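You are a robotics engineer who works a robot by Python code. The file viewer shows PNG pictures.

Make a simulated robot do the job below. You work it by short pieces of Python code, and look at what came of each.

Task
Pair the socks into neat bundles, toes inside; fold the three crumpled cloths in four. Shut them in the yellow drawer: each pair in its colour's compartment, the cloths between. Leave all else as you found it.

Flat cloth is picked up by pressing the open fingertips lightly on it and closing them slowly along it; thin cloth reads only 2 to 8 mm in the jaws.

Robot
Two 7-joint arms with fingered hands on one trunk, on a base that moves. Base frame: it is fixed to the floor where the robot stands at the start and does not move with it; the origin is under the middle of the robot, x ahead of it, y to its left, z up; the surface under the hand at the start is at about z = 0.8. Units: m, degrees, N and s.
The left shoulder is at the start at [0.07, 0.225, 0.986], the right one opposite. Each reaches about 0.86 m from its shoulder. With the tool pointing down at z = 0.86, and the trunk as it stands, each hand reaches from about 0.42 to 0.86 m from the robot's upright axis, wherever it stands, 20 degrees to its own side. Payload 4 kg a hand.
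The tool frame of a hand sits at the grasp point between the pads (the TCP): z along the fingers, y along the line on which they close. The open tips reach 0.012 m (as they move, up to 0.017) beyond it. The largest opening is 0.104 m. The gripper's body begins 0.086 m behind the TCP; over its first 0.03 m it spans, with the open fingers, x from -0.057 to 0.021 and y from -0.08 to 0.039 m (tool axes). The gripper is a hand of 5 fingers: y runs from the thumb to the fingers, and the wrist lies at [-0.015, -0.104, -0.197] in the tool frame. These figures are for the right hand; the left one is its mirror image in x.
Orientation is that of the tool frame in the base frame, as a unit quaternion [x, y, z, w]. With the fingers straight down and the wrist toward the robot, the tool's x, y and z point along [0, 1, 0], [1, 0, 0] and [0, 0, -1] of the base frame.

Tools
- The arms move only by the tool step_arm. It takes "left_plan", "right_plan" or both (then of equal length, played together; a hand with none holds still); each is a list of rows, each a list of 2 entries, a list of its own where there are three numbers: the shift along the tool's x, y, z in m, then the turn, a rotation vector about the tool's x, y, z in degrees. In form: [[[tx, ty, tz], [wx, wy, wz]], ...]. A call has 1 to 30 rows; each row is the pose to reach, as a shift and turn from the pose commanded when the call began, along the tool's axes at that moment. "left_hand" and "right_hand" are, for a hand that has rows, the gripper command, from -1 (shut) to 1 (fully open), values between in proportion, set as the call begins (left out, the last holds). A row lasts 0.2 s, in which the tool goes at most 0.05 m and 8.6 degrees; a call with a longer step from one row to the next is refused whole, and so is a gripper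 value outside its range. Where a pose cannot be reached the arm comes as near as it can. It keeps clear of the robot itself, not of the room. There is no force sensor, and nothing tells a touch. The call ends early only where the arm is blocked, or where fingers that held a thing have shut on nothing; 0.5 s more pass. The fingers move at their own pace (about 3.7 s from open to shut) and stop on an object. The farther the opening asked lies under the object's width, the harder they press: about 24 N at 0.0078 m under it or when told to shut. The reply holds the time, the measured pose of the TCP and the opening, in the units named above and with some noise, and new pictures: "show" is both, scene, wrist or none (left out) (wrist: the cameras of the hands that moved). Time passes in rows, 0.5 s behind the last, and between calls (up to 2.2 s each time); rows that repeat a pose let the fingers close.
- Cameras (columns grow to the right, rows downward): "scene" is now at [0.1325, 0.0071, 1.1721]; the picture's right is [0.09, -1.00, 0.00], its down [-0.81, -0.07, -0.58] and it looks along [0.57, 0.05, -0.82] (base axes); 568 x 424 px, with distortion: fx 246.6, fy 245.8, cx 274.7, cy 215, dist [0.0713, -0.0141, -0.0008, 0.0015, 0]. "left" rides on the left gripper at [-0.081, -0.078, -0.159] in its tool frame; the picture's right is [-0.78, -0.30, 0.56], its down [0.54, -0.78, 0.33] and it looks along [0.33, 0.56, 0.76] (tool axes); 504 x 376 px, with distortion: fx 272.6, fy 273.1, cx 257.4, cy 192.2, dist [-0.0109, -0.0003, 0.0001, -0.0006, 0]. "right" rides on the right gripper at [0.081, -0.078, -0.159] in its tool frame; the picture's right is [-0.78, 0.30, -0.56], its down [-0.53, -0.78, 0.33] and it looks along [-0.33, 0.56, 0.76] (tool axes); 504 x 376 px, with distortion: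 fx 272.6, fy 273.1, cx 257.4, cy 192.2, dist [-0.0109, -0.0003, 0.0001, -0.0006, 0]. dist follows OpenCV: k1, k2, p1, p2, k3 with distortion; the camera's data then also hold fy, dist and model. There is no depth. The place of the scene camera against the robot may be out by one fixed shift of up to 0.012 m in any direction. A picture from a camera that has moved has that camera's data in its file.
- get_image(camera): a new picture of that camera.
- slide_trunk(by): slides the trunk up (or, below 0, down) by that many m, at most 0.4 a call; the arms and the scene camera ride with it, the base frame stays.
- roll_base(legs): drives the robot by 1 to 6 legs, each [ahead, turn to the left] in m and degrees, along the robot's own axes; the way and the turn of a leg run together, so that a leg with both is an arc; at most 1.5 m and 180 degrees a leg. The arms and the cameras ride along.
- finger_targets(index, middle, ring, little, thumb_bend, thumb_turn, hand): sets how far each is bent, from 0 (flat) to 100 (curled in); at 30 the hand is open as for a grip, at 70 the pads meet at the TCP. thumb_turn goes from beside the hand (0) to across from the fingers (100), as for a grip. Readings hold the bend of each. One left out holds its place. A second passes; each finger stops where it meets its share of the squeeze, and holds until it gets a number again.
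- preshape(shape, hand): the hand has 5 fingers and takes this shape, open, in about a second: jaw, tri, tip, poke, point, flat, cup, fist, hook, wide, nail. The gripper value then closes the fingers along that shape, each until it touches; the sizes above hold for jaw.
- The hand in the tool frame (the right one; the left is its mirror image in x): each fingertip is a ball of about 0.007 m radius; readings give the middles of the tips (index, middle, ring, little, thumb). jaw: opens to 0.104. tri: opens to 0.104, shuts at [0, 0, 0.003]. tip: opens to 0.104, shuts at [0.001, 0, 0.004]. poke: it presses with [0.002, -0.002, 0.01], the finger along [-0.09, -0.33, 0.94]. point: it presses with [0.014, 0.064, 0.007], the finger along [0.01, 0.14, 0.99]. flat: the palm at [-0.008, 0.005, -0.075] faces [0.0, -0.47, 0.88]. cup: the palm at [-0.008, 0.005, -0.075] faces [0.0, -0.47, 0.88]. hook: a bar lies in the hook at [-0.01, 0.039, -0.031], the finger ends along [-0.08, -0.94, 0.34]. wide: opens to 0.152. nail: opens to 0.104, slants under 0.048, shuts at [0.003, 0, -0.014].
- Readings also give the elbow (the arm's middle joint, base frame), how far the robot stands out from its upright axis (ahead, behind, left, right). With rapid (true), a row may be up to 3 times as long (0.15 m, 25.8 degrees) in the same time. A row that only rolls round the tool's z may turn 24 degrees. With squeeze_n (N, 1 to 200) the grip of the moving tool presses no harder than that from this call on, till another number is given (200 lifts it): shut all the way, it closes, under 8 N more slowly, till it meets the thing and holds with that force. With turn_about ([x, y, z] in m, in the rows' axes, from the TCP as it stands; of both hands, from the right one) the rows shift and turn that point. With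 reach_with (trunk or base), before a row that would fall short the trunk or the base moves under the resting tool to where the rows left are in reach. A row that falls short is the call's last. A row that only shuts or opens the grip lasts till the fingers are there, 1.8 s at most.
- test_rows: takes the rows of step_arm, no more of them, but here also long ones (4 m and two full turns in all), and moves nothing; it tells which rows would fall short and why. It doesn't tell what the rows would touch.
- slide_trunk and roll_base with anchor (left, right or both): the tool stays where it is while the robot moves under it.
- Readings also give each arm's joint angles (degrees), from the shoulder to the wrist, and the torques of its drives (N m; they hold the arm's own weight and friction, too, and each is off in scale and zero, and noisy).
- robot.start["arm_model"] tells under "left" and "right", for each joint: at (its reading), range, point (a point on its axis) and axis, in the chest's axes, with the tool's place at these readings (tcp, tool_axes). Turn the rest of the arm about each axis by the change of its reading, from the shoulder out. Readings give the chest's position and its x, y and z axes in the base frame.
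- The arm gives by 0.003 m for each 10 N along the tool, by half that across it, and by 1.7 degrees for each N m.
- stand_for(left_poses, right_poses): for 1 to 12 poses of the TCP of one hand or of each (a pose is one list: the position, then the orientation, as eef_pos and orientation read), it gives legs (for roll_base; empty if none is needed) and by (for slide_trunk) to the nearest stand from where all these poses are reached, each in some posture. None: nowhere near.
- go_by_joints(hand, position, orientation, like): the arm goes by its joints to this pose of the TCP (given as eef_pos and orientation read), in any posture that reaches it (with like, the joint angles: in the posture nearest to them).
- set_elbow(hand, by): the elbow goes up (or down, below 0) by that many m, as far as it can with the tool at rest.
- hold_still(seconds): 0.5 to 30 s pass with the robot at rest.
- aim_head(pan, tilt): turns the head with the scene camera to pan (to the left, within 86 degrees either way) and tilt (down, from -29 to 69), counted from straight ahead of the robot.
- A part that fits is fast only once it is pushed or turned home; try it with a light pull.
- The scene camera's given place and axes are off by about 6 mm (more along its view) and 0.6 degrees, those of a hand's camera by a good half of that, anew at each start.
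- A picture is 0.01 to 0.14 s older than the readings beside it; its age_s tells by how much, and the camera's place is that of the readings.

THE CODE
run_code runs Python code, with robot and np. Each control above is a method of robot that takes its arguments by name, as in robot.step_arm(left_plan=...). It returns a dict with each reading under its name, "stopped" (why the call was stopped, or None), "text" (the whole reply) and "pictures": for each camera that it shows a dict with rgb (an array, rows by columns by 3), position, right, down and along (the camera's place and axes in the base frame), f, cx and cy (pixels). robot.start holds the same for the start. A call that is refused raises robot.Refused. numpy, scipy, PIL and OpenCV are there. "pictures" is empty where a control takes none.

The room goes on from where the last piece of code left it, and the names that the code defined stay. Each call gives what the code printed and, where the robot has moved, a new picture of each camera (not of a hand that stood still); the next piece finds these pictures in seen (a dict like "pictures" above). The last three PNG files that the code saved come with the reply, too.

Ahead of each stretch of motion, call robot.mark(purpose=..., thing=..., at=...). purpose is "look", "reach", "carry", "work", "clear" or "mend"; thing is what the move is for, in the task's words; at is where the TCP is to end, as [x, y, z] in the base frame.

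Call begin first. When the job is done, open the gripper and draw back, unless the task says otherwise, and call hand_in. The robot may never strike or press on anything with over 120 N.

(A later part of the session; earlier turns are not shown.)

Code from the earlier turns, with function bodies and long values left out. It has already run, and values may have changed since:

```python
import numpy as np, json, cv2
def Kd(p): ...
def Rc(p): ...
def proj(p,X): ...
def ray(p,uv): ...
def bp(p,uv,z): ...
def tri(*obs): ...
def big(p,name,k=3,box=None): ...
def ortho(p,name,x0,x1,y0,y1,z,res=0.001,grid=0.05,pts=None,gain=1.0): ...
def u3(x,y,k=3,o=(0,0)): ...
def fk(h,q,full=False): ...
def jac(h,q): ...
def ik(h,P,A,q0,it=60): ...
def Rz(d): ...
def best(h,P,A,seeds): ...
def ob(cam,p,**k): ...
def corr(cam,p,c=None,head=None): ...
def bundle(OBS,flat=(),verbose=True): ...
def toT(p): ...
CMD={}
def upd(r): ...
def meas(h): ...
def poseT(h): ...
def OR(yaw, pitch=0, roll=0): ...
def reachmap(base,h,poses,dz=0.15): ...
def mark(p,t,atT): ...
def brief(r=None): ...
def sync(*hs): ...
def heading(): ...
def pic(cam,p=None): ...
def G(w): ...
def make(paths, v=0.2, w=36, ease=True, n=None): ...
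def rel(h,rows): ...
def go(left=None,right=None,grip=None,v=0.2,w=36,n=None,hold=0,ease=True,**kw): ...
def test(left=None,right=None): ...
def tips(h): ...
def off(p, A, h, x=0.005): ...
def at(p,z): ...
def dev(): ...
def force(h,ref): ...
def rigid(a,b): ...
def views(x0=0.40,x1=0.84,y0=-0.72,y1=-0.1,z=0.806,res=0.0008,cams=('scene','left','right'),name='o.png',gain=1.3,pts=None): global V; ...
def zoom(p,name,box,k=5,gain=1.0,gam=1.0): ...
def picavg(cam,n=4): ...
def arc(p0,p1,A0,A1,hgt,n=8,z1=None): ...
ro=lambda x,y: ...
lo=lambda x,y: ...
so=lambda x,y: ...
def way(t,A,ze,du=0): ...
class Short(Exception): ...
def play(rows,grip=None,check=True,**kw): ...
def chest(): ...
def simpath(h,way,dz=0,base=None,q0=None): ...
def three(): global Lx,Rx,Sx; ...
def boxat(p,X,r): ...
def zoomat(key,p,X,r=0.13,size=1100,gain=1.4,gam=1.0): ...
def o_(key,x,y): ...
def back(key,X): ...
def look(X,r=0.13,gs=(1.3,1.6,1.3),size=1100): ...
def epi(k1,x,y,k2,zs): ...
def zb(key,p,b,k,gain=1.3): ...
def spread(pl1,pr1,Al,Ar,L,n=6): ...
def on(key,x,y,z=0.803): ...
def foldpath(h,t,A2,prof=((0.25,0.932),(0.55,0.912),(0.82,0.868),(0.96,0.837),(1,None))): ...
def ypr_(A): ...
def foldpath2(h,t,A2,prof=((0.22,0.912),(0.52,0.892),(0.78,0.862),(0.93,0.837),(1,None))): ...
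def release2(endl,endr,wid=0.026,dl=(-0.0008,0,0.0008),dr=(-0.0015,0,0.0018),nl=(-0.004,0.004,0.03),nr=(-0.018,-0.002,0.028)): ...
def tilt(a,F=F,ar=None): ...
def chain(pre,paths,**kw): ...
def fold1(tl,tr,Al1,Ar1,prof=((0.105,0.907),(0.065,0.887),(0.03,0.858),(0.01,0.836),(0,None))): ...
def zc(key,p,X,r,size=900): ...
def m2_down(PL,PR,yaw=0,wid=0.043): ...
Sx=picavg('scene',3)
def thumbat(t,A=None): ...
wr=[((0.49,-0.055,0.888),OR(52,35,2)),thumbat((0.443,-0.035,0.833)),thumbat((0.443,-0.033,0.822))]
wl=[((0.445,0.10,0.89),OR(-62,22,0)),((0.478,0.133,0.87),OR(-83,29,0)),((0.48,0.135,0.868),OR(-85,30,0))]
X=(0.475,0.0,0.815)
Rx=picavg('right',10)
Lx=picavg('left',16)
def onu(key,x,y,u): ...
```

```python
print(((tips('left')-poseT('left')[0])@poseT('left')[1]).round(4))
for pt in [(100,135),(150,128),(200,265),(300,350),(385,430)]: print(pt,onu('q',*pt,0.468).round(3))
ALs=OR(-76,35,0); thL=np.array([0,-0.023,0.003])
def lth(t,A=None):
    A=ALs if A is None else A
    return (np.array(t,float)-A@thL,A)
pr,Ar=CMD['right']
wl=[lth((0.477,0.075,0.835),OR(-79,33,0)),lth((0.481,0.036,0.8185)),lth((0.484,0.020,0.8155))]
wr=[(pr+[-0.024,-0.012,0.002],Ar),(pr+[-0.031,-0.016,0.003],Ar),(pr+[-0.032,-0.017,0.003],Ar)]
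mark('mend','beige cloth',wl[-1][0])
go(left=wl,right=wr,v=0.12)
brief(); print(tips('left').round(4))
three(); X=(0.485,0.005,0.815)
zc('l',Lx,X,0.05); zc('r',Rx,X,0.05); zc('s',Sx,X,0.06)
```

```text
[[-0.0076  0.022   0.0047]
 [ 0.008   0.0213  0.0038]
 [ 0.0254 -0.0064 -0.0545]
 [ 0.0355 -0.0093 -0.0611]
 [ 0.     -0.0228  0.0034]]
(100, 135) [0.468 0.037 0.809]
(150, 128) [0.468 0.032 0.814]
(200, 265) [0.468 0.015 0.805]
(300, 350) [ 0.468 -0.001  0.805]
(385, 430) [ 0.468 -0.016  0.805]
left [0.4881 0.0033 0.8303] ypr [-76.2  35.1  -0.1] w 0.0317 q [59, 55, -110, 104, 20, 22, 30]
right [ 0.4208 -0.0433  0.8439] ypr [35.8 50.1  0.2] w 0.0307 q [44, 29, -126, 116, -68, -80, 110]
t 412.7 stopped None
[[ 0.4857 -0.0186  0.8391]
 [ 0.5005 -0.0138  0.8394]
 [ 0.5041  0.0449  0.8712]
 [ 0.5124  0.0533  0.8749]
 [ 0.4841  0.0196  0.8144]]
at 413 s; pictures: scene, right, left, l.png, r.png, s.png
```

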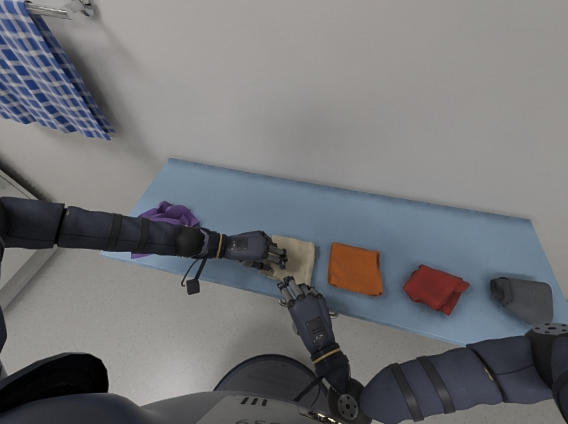

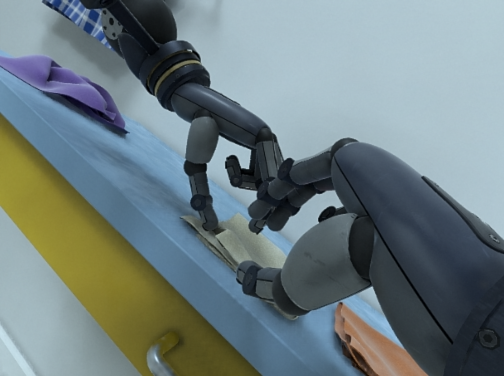

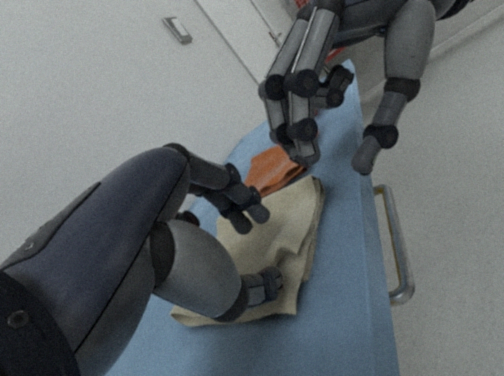

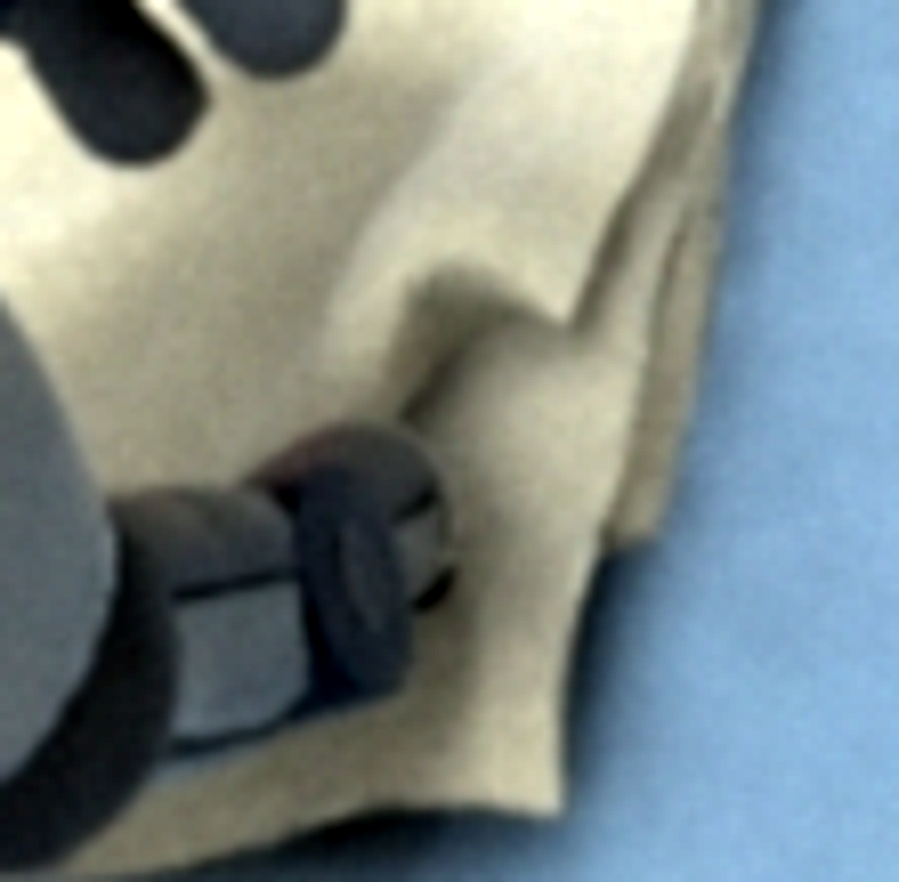

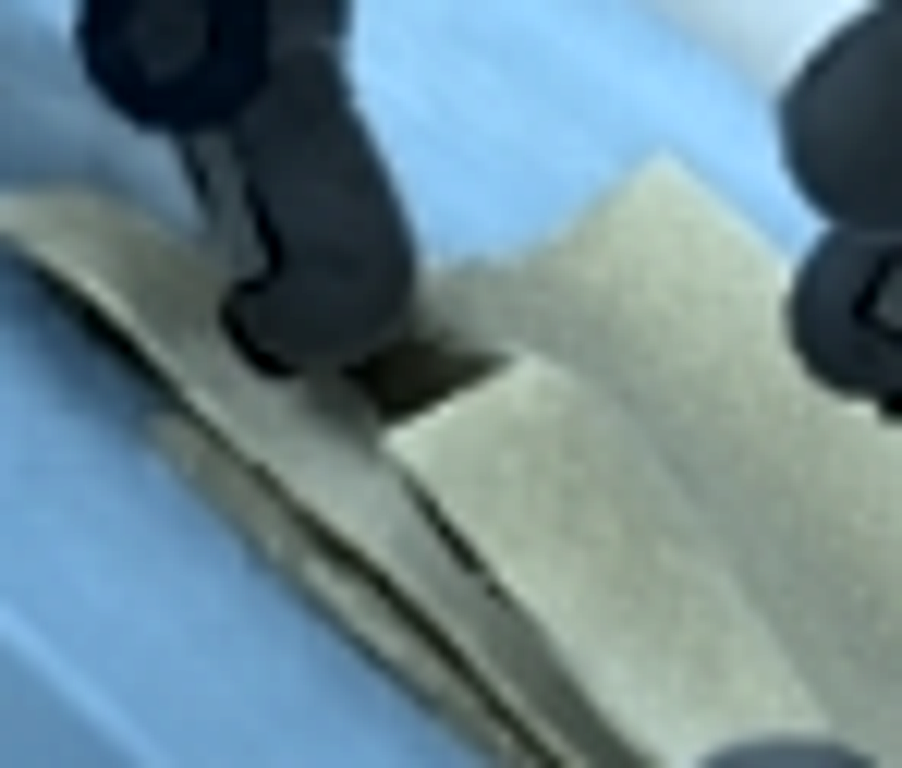

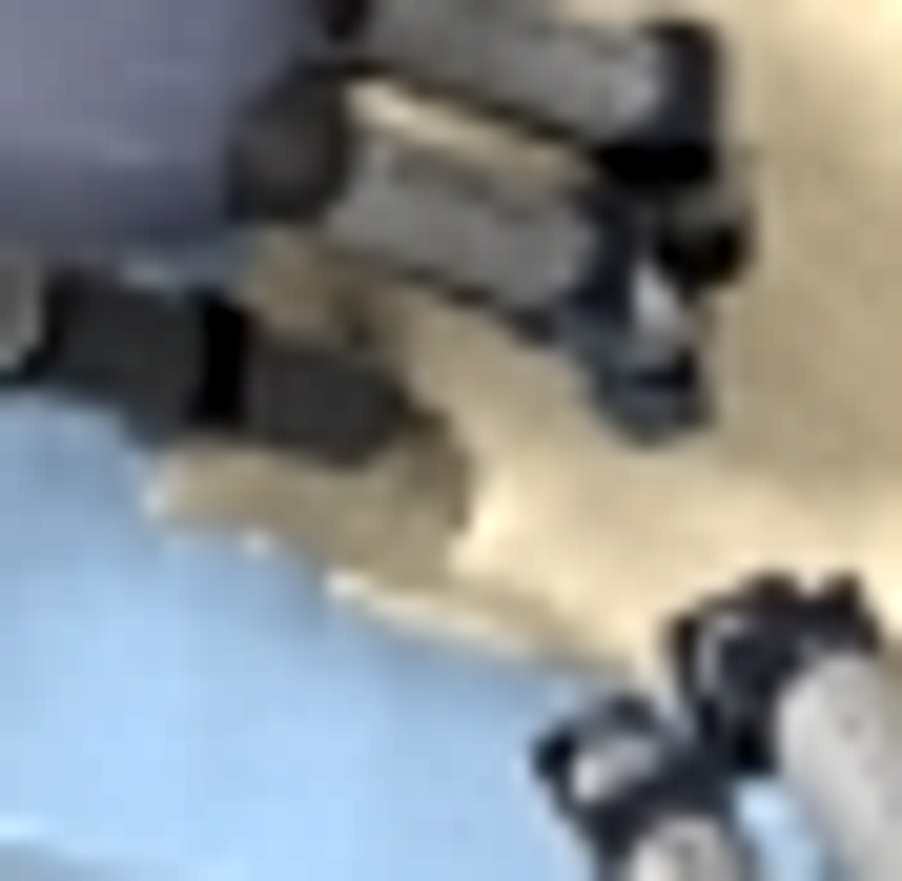

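```python
brief(); print(CMD['left'][0].round(4))
print('P1',tri(o_('l',568,322),o_('r',380,440)))
print('notch',tri(o_('l',440,265),o_('r',515,355)))
print('facet foot',tri(o_('l',405,420),o_('r',345,370)))
```

```text
left [0.4881 0.0033 0.8303] ypr [-76.2  35.1  -0.1] w 0.0317 q [59, 55, -110, 104, 20, 22, 30]
right [ 0.4208 -0.0433  0.8439] ypr [35.8 50.1  0.2] w 0.0307 q [44, 29, -126, 116, -68, -80, 110]
t 412.7 stopped None
[0.4881 0.0034 0.8311]
P1 (array([0.4707, 0.0018, 0.8113]), [0.0013, 0.0013])
notch (array([ 4.786e-01, -4.000e-04,  8.206e-01]), [0.0018, 0.0018])
facet foot (array([0.4837, 0.0109, 0.812 ]), [0.001, 0.001])
at 413 s; pictures: none, as the robot has not moved
```

```python
wl=[lth((0.4855,0.005,0.8162)),lth((0.4865,-0.004,0.8245)),lth((0.4875,-0.011,0.837))]
mark('mend','beige cloth',wl[-1][0])
go(left=wl,v=0.04)
brief(); print(tips('left').round(4))
three(); X=(0.485,-0.005,0.822)
zc('l',Lx,X,0.055); zc('r',Rx,X,0.055); zc('s',Sx,X,0.07)
```

```text
left [ 0.4914 -0.0284  0.8529] ypr [-76.2  35.2  -0.1] w 0.0317 q [60, 52, -108, 108, 21, 16, 30]
right [ 0.421  -0.0432  0.8438] ypr [35.8 50.1  0.2] w 0.0307 q [44, 29, -126, 116, -68, -80, 110]
t 414.5 stopped None
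[[ 0.489  -0.0503  0.8618]
 [ 0.5039 -0.0455  0.8621]
 [ 0.5074  0.0133  0.8937]
 [ 0.5157  0.0217  0.8974]
 [ 0.4874 -0.0122  0.837 ]]
at 415 s; pictures: scene, left, l.png, r.png, s.png
```

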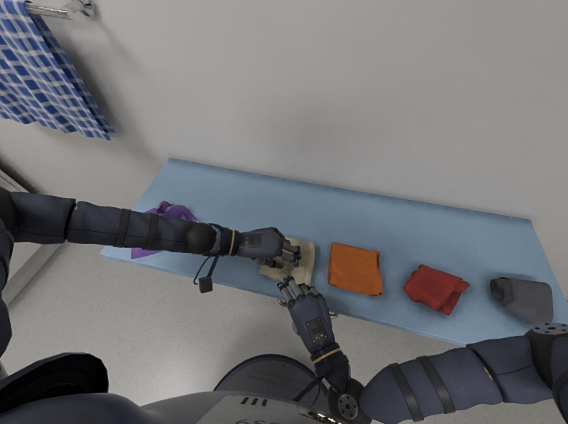

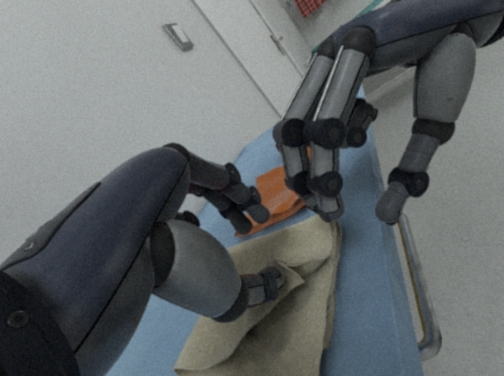

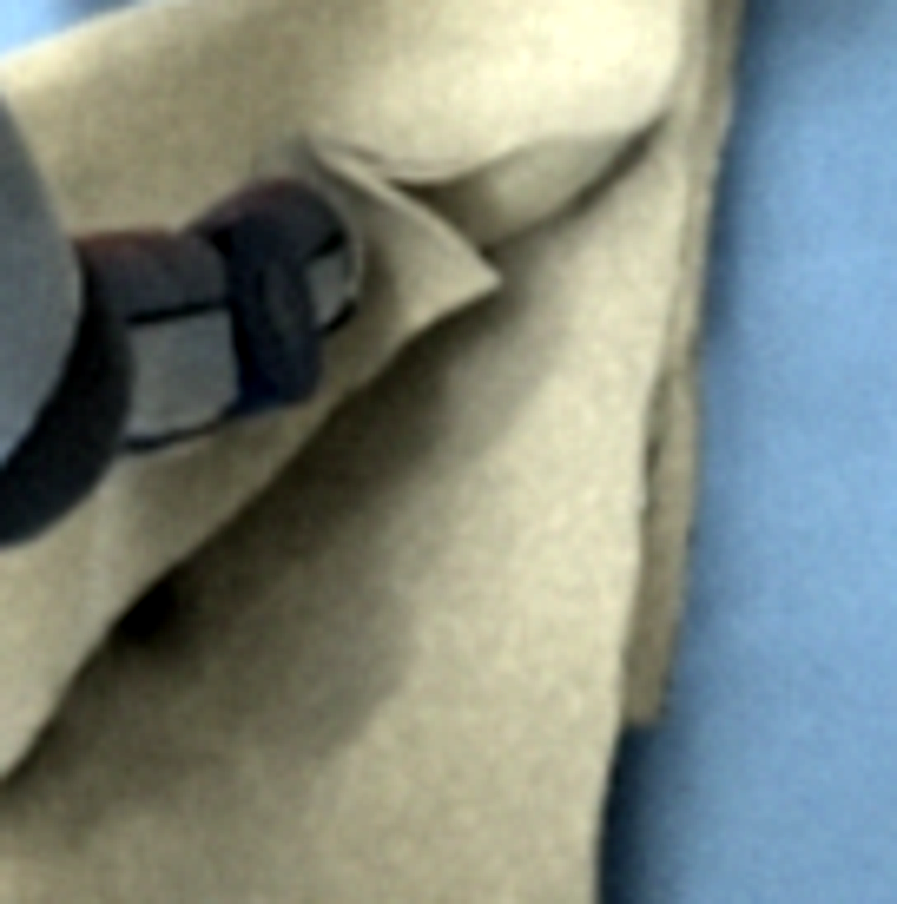

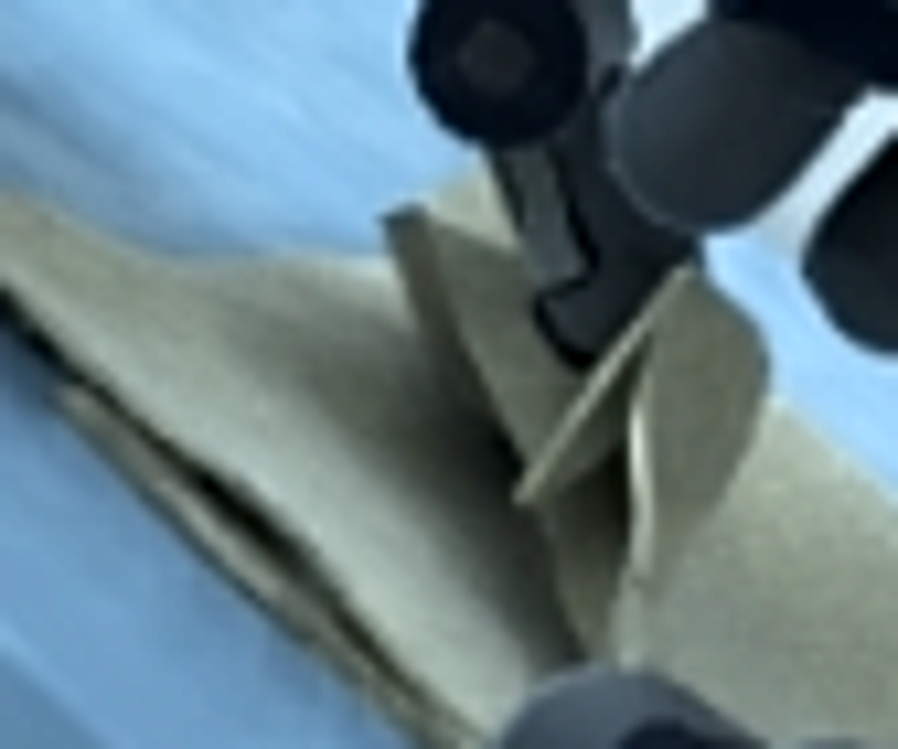

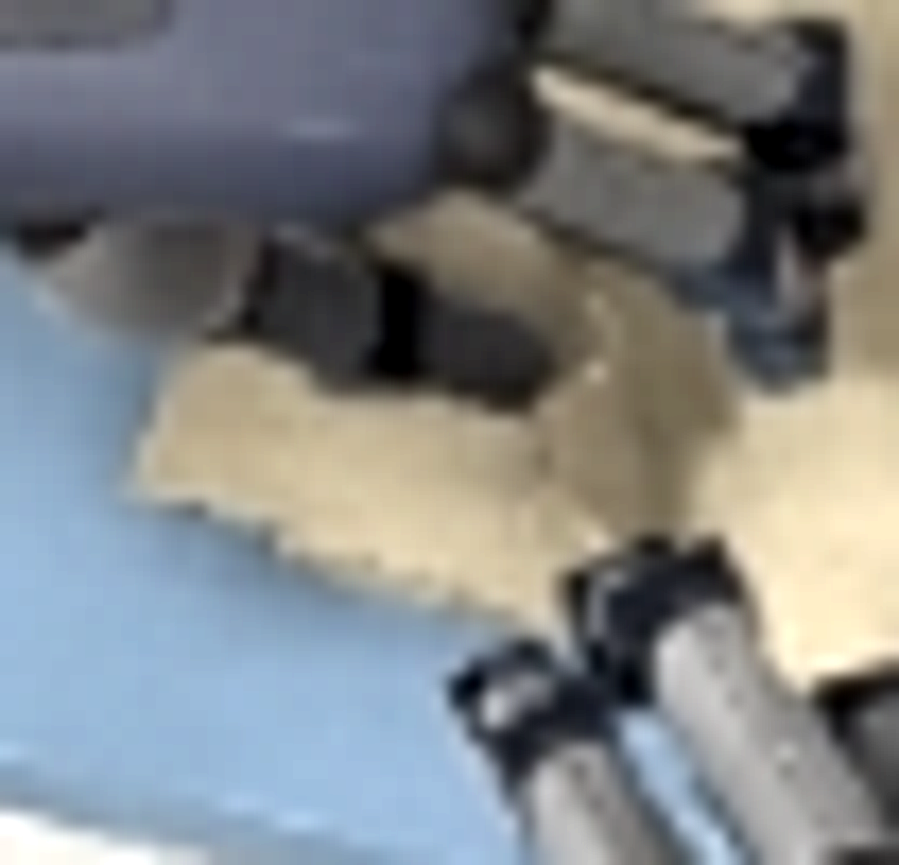

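```python
print('tip',tri(o_('l',497,282),o_('r',520,497)))
print('P1',tri(o_('l',315,145),o_('r',690,265)))
print('front edge',tri(o_('l',470,175),o_('r',638,400)),tri(o_('l',670,110),o_('r',622,650)))
print('left edge',tri(o_('l',100,630),o_('r',385,218)))
for pt in [(480,245),(570,205),(410,185)]:
    print(pt); epi('l',*pt,'r',[0.808,0.815,0.822,0.83])
for pt in [(595,660),(560,570),(765,360),(425,210)]:
    print(pt); epi('r',*pt,'l',[0.808,0.815,0.822,0.83])
Rx=picavg('right',10); Lx=picavg('left',16)
zb('q',Rx,(195,190,265,275),13,1.9)
zb('k',Lx,(255,225,345,315),12,1.4)
```

```text
tip (array([ 0.4776, -0.02  ,  0.8181]), [0.0017, 0.0017])
P1 (array([ 0.4824, -0.0193,  0.8429]), [0.0013, 0.0013])
front edge (array([ 0.4735, -0.0236,  0.8311]), [0.0029, 0.0029]) (array([ 0.4587, -0.0378,  0.8182]), [0.0027, 0.0027])
left edge (array([0.5154, 0.0167, 0.8226]), [0.0, 0.0])
(480, 245)
[ 0.488 -0.034  0.808] [('r', [593.0, 686.0])]
[ 0.482 -0.027  0.815] [('r', [555.0, 577.0])]
[ 0.476 -0.019  0.822] [('r', [515.0, 465.0])]
[ 0.469 -0.011  0.83 ] [('r', [467.0, 332.0])]
(570, 205)
[ 0.476 -0.036  0.808] [('r', [566.0, 718.0])]
[ 0.47  -0.029  0.815] [('r', [527.0, 603.0])]
[ 0.465 -0.021  0.822] [('r', [486.0, 485.0])]
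[ 0.459 -0.012  0.83 ] [('r', [438.0, 345.0])]
(410, 185)
[ 0.501 -0.048  0.808] [('r', [747.0, 763.0])]
[ 0.494 -0.04   0.815] [('r', [704.0, 654.0])]
[ 0.487 -0.031  0.822] [('r', [659.0, 542.0])]
[ 0.479 -0.022  0.83 ] [('r', [606.0, 409.0])]
(595, 660)
[ 0.494 -0.032  0.808] [('l', [433.0, 275.0])]
[ 0.471 -0.036  0.815] [('l', [573.0, 153.0])]
[ 0.447 -0.04   0.822] [('l', [730.0, 17.0])]
[ 0.42  -0.045  0.83 ] [('l', [934.0, -160.0])]
(560, 570)
[ 0.509 -0.021  0.808] [('l', [313.0, 381.0])]
[ 0.485 -0.026  0.815] [('l', [458.0, 256.0])]
[ 0.46  -0.031  0.822] [('l', [621.0, 115.0])]
[ 0.431 -0.037  0.83 ] [('l', [832.0, -69.0])]
(765, 360)
[0.672 0.006 0.808] [('l', [-541.0, 753.0])]
[ 0.632 -0.002  0.815] [('l', [-405.0, 647.0])]
[ 0.593 -0.009  0.822] [('l', [-250.0, 525.0])]
[ 0.548 -0.018  0.83 ] [('l', [-42.0, 362.0])]
(425, 210)
[0.599 0.041 0.808] [('l', [-392.0, 998.0])]
[0.566 0.03  0.815] [('l', [-221.0, 851.0])]
[0.533 0.02  0.822] [('l', [-28.0, 685.0])]
[0.496 0.007 0.83 ] [('l', [223.0, 467.0])]
at 415 s; pictures: q.png, k.png
```

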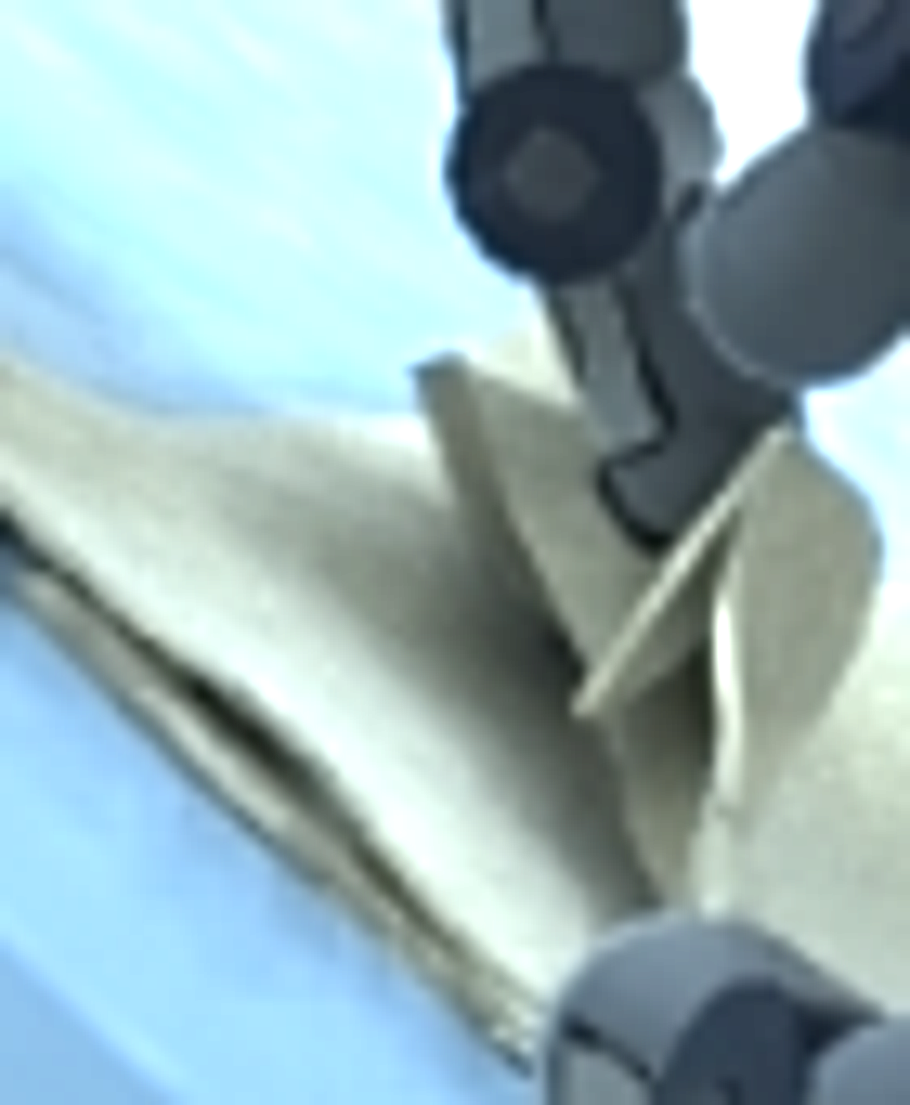

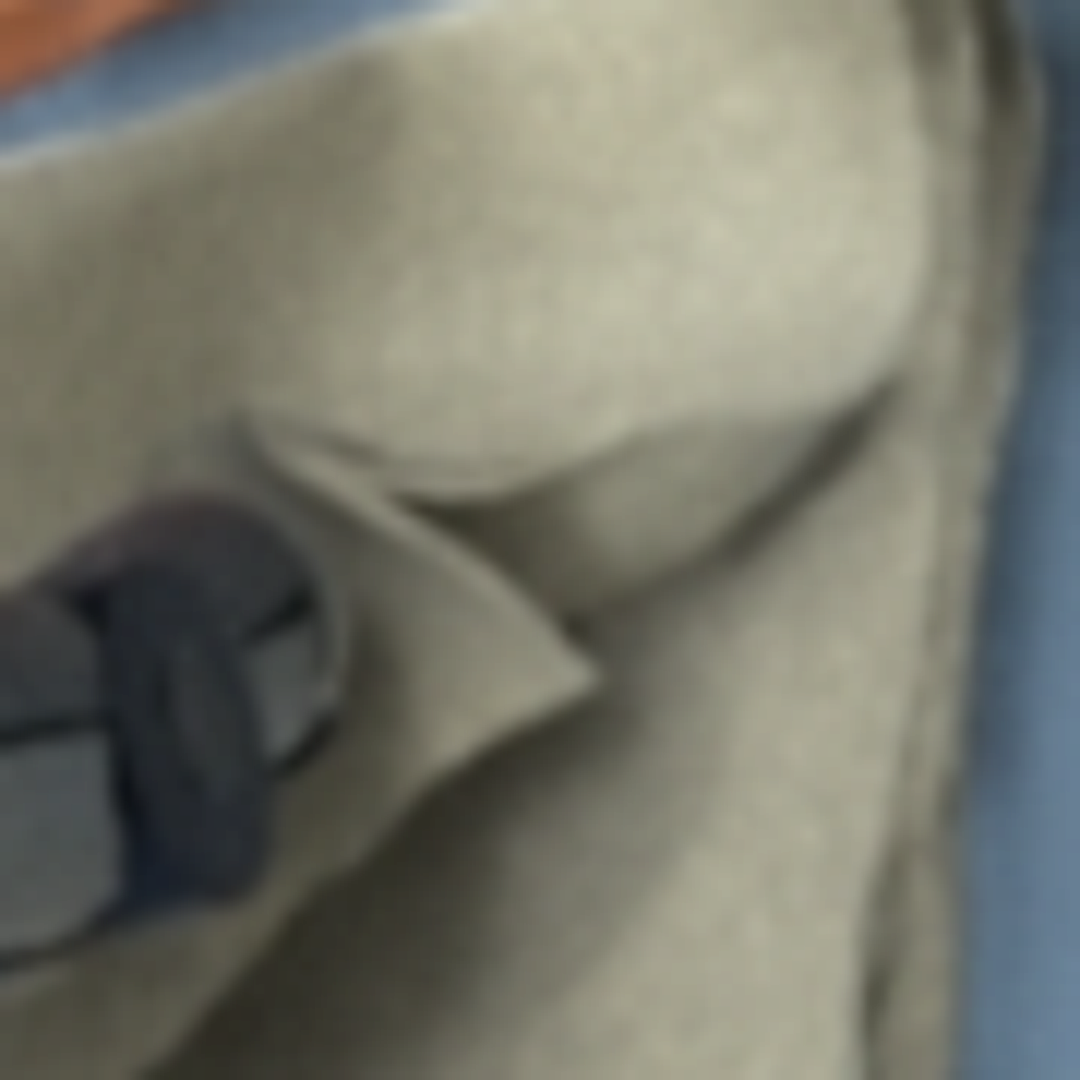

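```python
wl=[lth((0.4875,-0.024,0.836)),lth((0.4865,-0.034,0.829)),lth((0.486,-0.035,0.8225))]
mark('mend','beige cloth',wl[-1][0])
go(left=wl,v=0.04)
brief(); print(tips('left').round(4))
three(); X=(0.485,-0.025,0.815)
zc('l',Lx,X,0.055); zc('r',Rx,X,0.055); zc('s',Sx,X,0.07)
```

```text
left [ 0.4896 -0.0519  0.8378] ypr [-76.2  35.2  -0.1] w 0.0317 q [56, 48, -105, 106, 22, 14, 28]
right [ 0.4209 -0.0432  0.8438] ypr [35.8 50.1  0.2] w 0.0307 q [44, 29, -126, 116, -68, -80, 110]
t 415.8 stopped None
[[ 0.4872 -0.0738  0.8467]
 [ 0.502  -0.069   0.847 ]
 [ 0.5056 -0.0102  0.8786]
 [ 0.5139 -0.0018  0.8823]
 [ 0.4856 -0.0357  0.8219]]
at 416 s; pictures: scene, left, l.png, r.png, s.png
```

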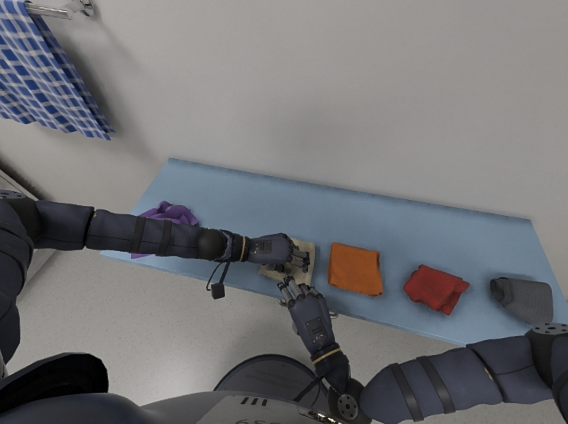

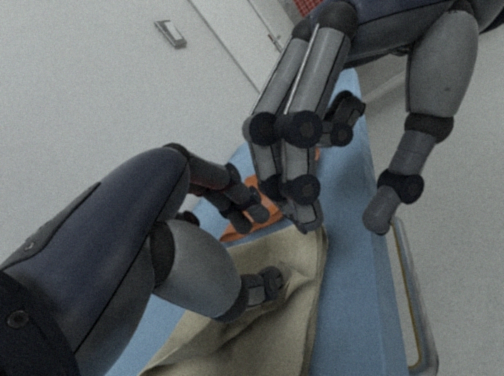

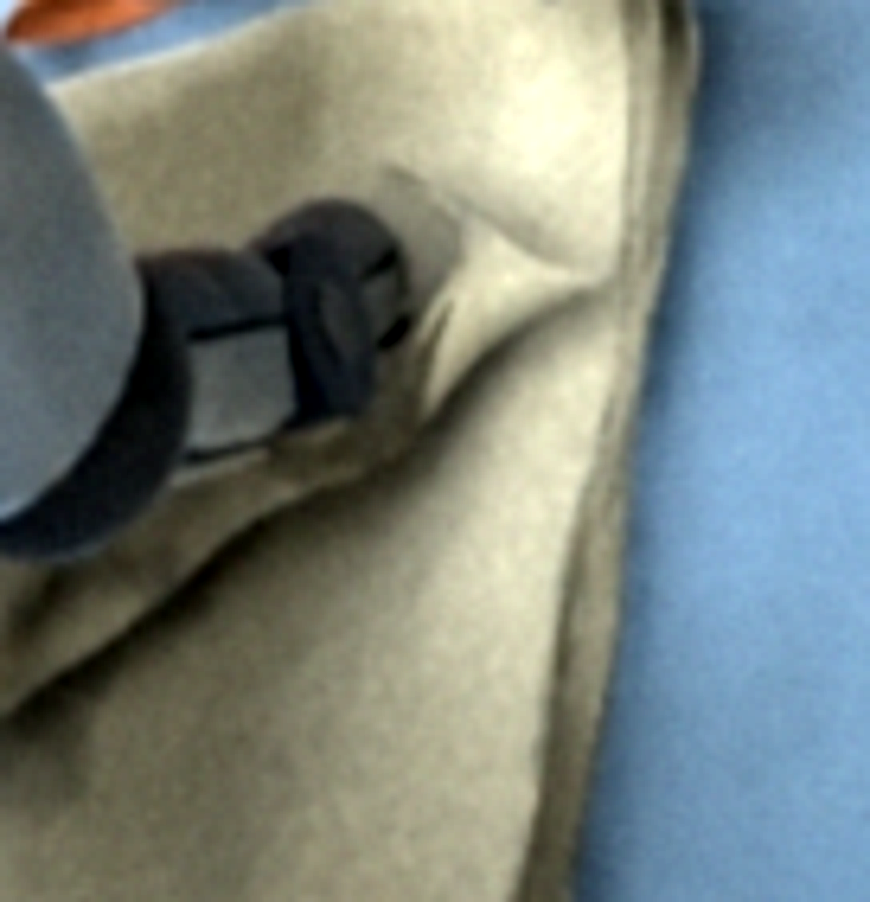

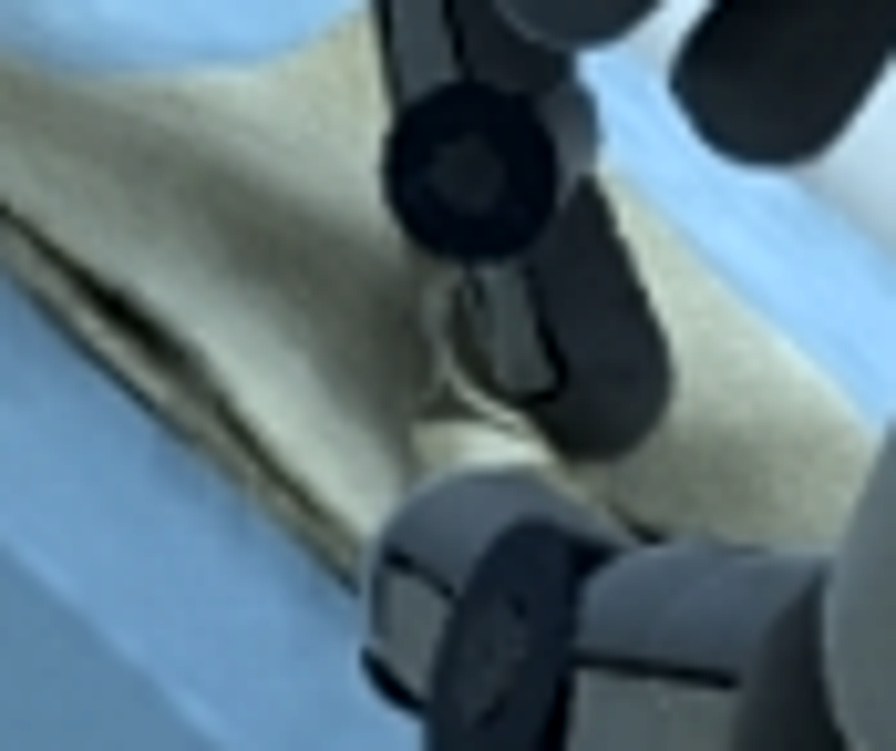

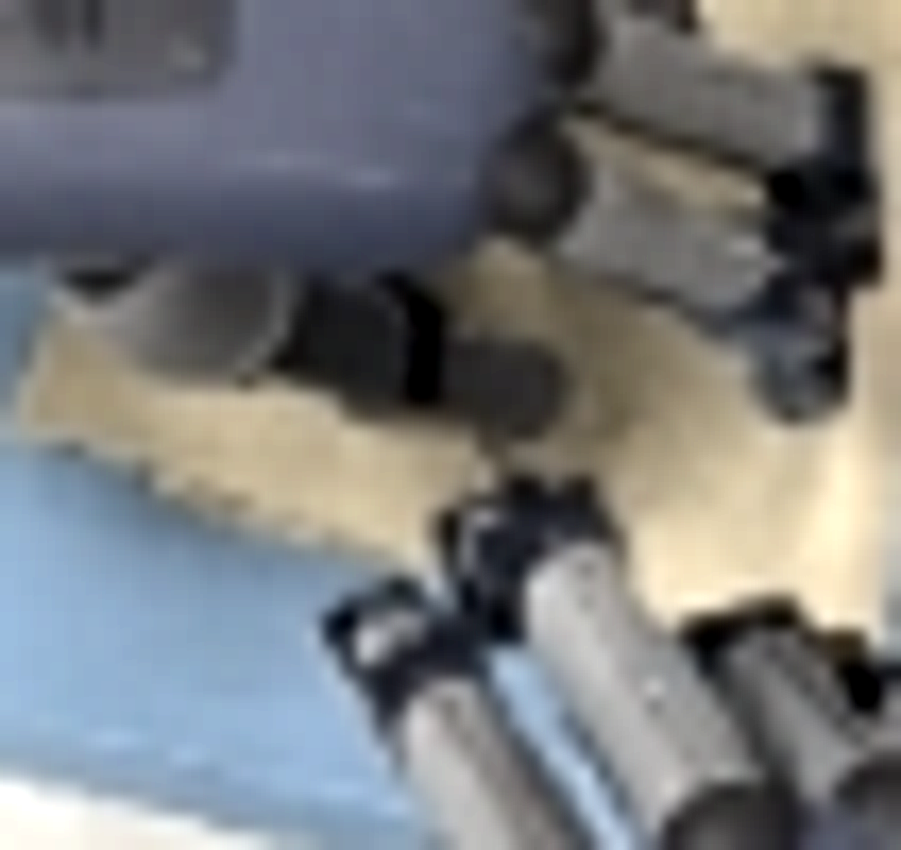

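```python
wl=[lth((0.4845,-0.028,0.8195)),lth((0.481,-0.008,0.8165)),lth((0.478,0.012,0.8148))]
mark('mend','beige cloth',wl[-1][0])
go(left=wl,v=0.04)
brief(); print(tips('left').round(4))
three(); X=(0.48,0.0,0.812)
zc('l',Lx,X,0.06); zc('r',Rx,X,0.06); zc('s',Sx,X,0.08)
```

```text
left [ 0.4821 -0.0044  0.8304] ypr [-76.2  35.2  -0.1] w 0.0317 q [57, 54, -108, 105, 20, 20, 29]
right [ 0.4208 -0.0431  0.8438] ypr [35.8 50.1  0.2] w 0.0307 q [44, 29, -126, 116, -68, -80, 110]
t 417.7 stopped None
[[ 0.4797 -0.0263  0.8393]
 [ 0.4946 -0.0216  0.8396]
 [ 0.4981  0.0372  0.8712]
 [ 0.5065  0.0456  0.8749]
 [ 0.4781  0.0117  0.8145]]
at 418 s; pictures: scene, left, l.png, r.png, s.png
```

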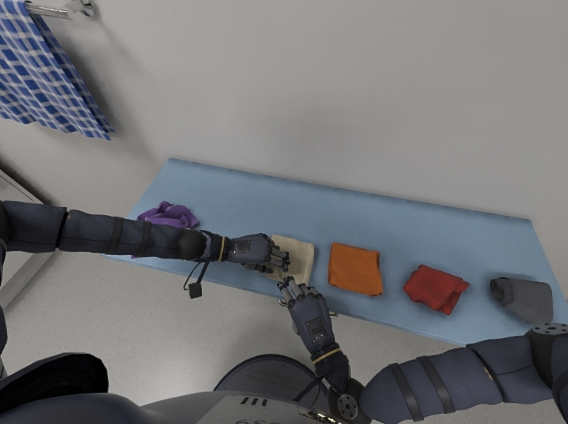

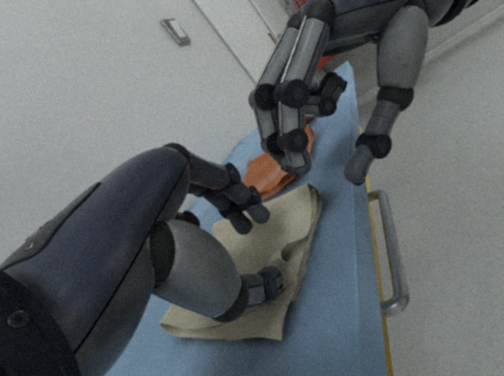

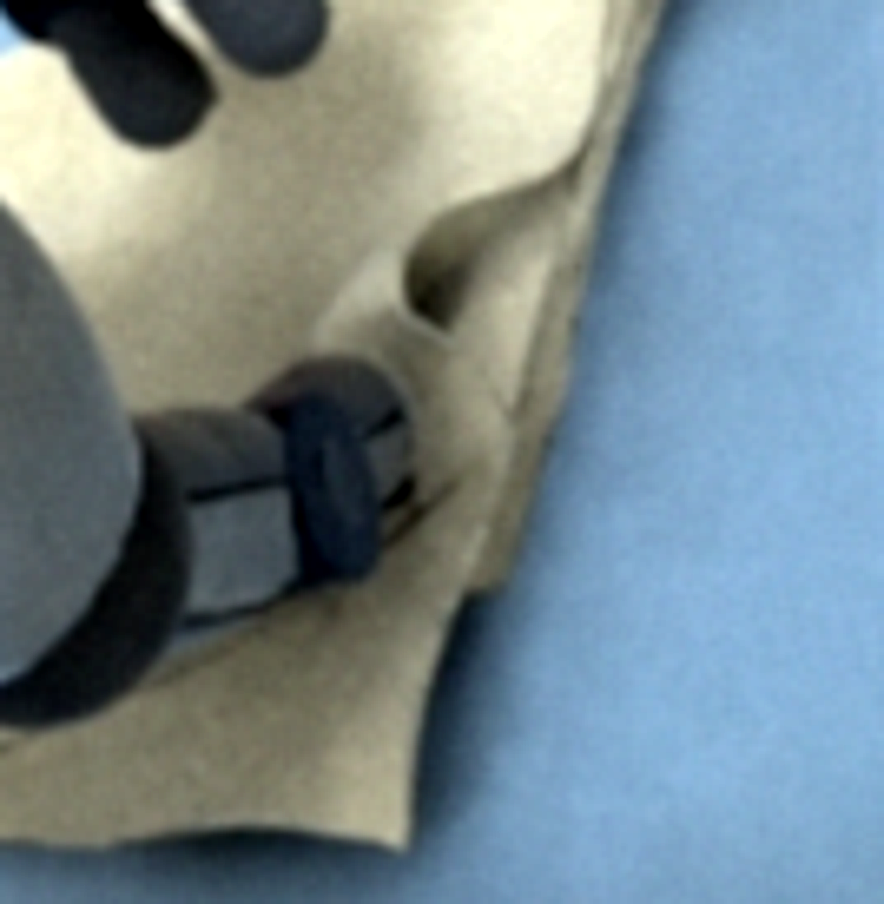

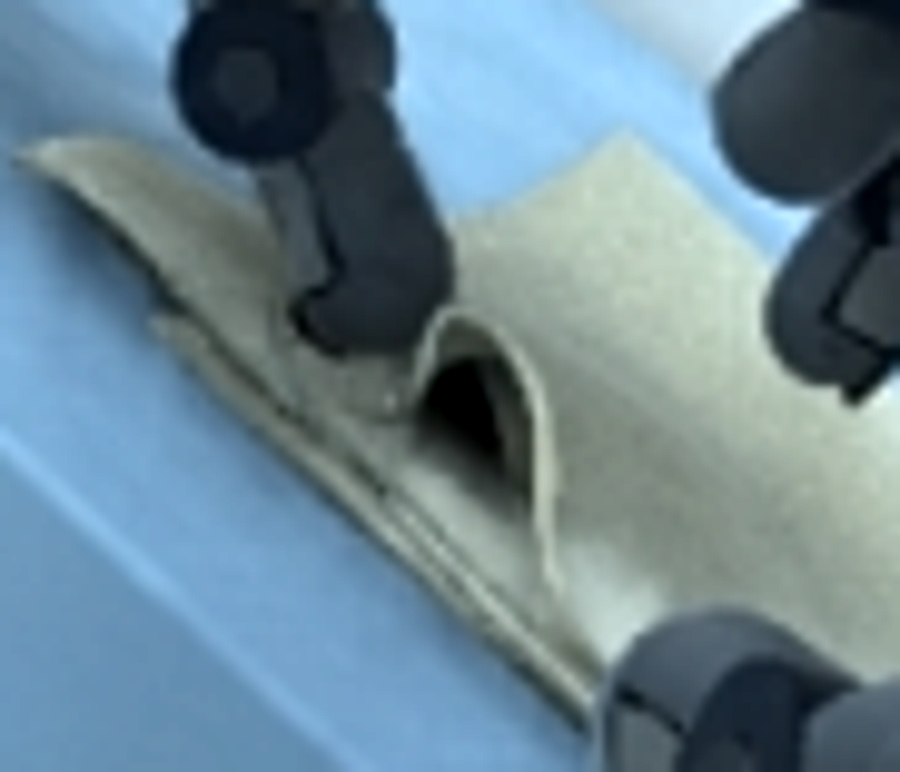

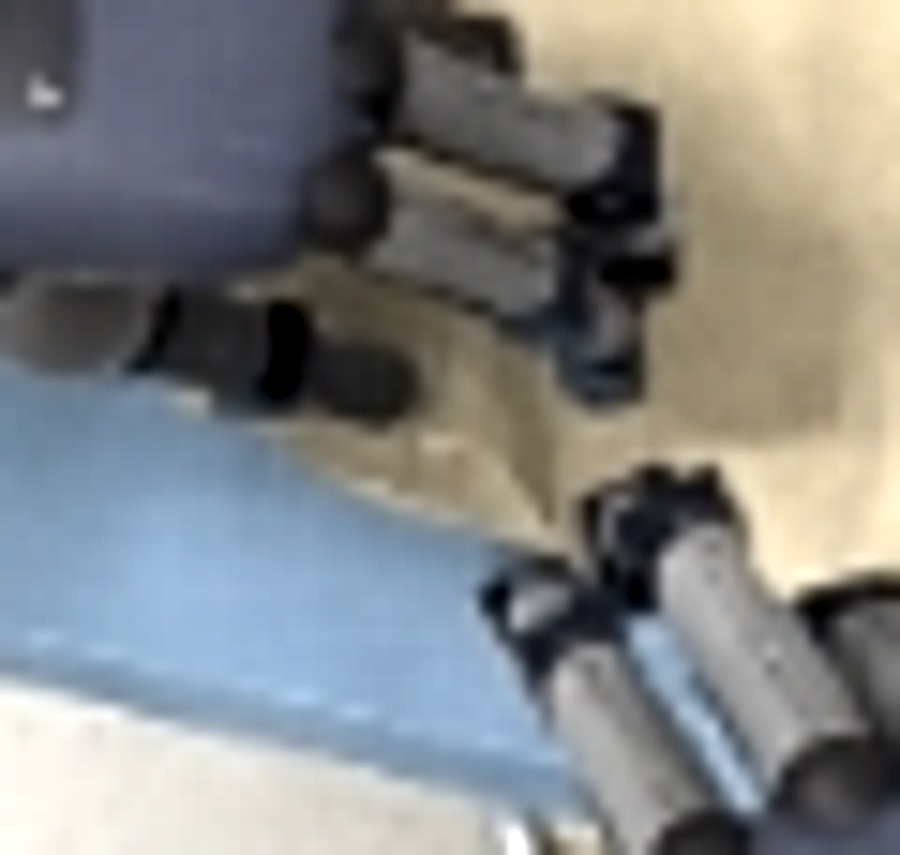

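```python
wl=[lth((0.477,0.026,0.8135)),lth((0.477,0.040,0.8122))]
mark('mend','beige cloth',wl[-1][0])
go(left=wl,v=0.04)
brief(); print(tips('left').round(4))
three(); X=(0.48,0.01,0.812)
zc('l',Lx,X,0.06); zc('r',Rx,X,0.06); zc('s',Sx,X,0.08)
```

```text
left [0.4808 0.0226 0.828 ] ypr [-76.2  35.2  -0.1] w 0.0291 q [59, 57, -110, 104, 18, 24, 30]
right [ 0.4208 -0.0433  0.8438] ypr [35.8 50.1  0.2] w 0.0307 q [44, 29, -126, 116, -68, -80, 110]
t 419.2 stopped None
[[4.784e-01 7.000e-04 8.369e-01]
 [4.933e-01 5.500e-03 8.372e-01]
 [4.968e-01 6.430e-02 8.688e-01]
 [5.052e-01 7.270e-02 8.725e-01]
 [4.773e-01 3.780e-02 8.130e-01]]
at 419 s; pictures: scene, left, l.png, r.png, s.png
```

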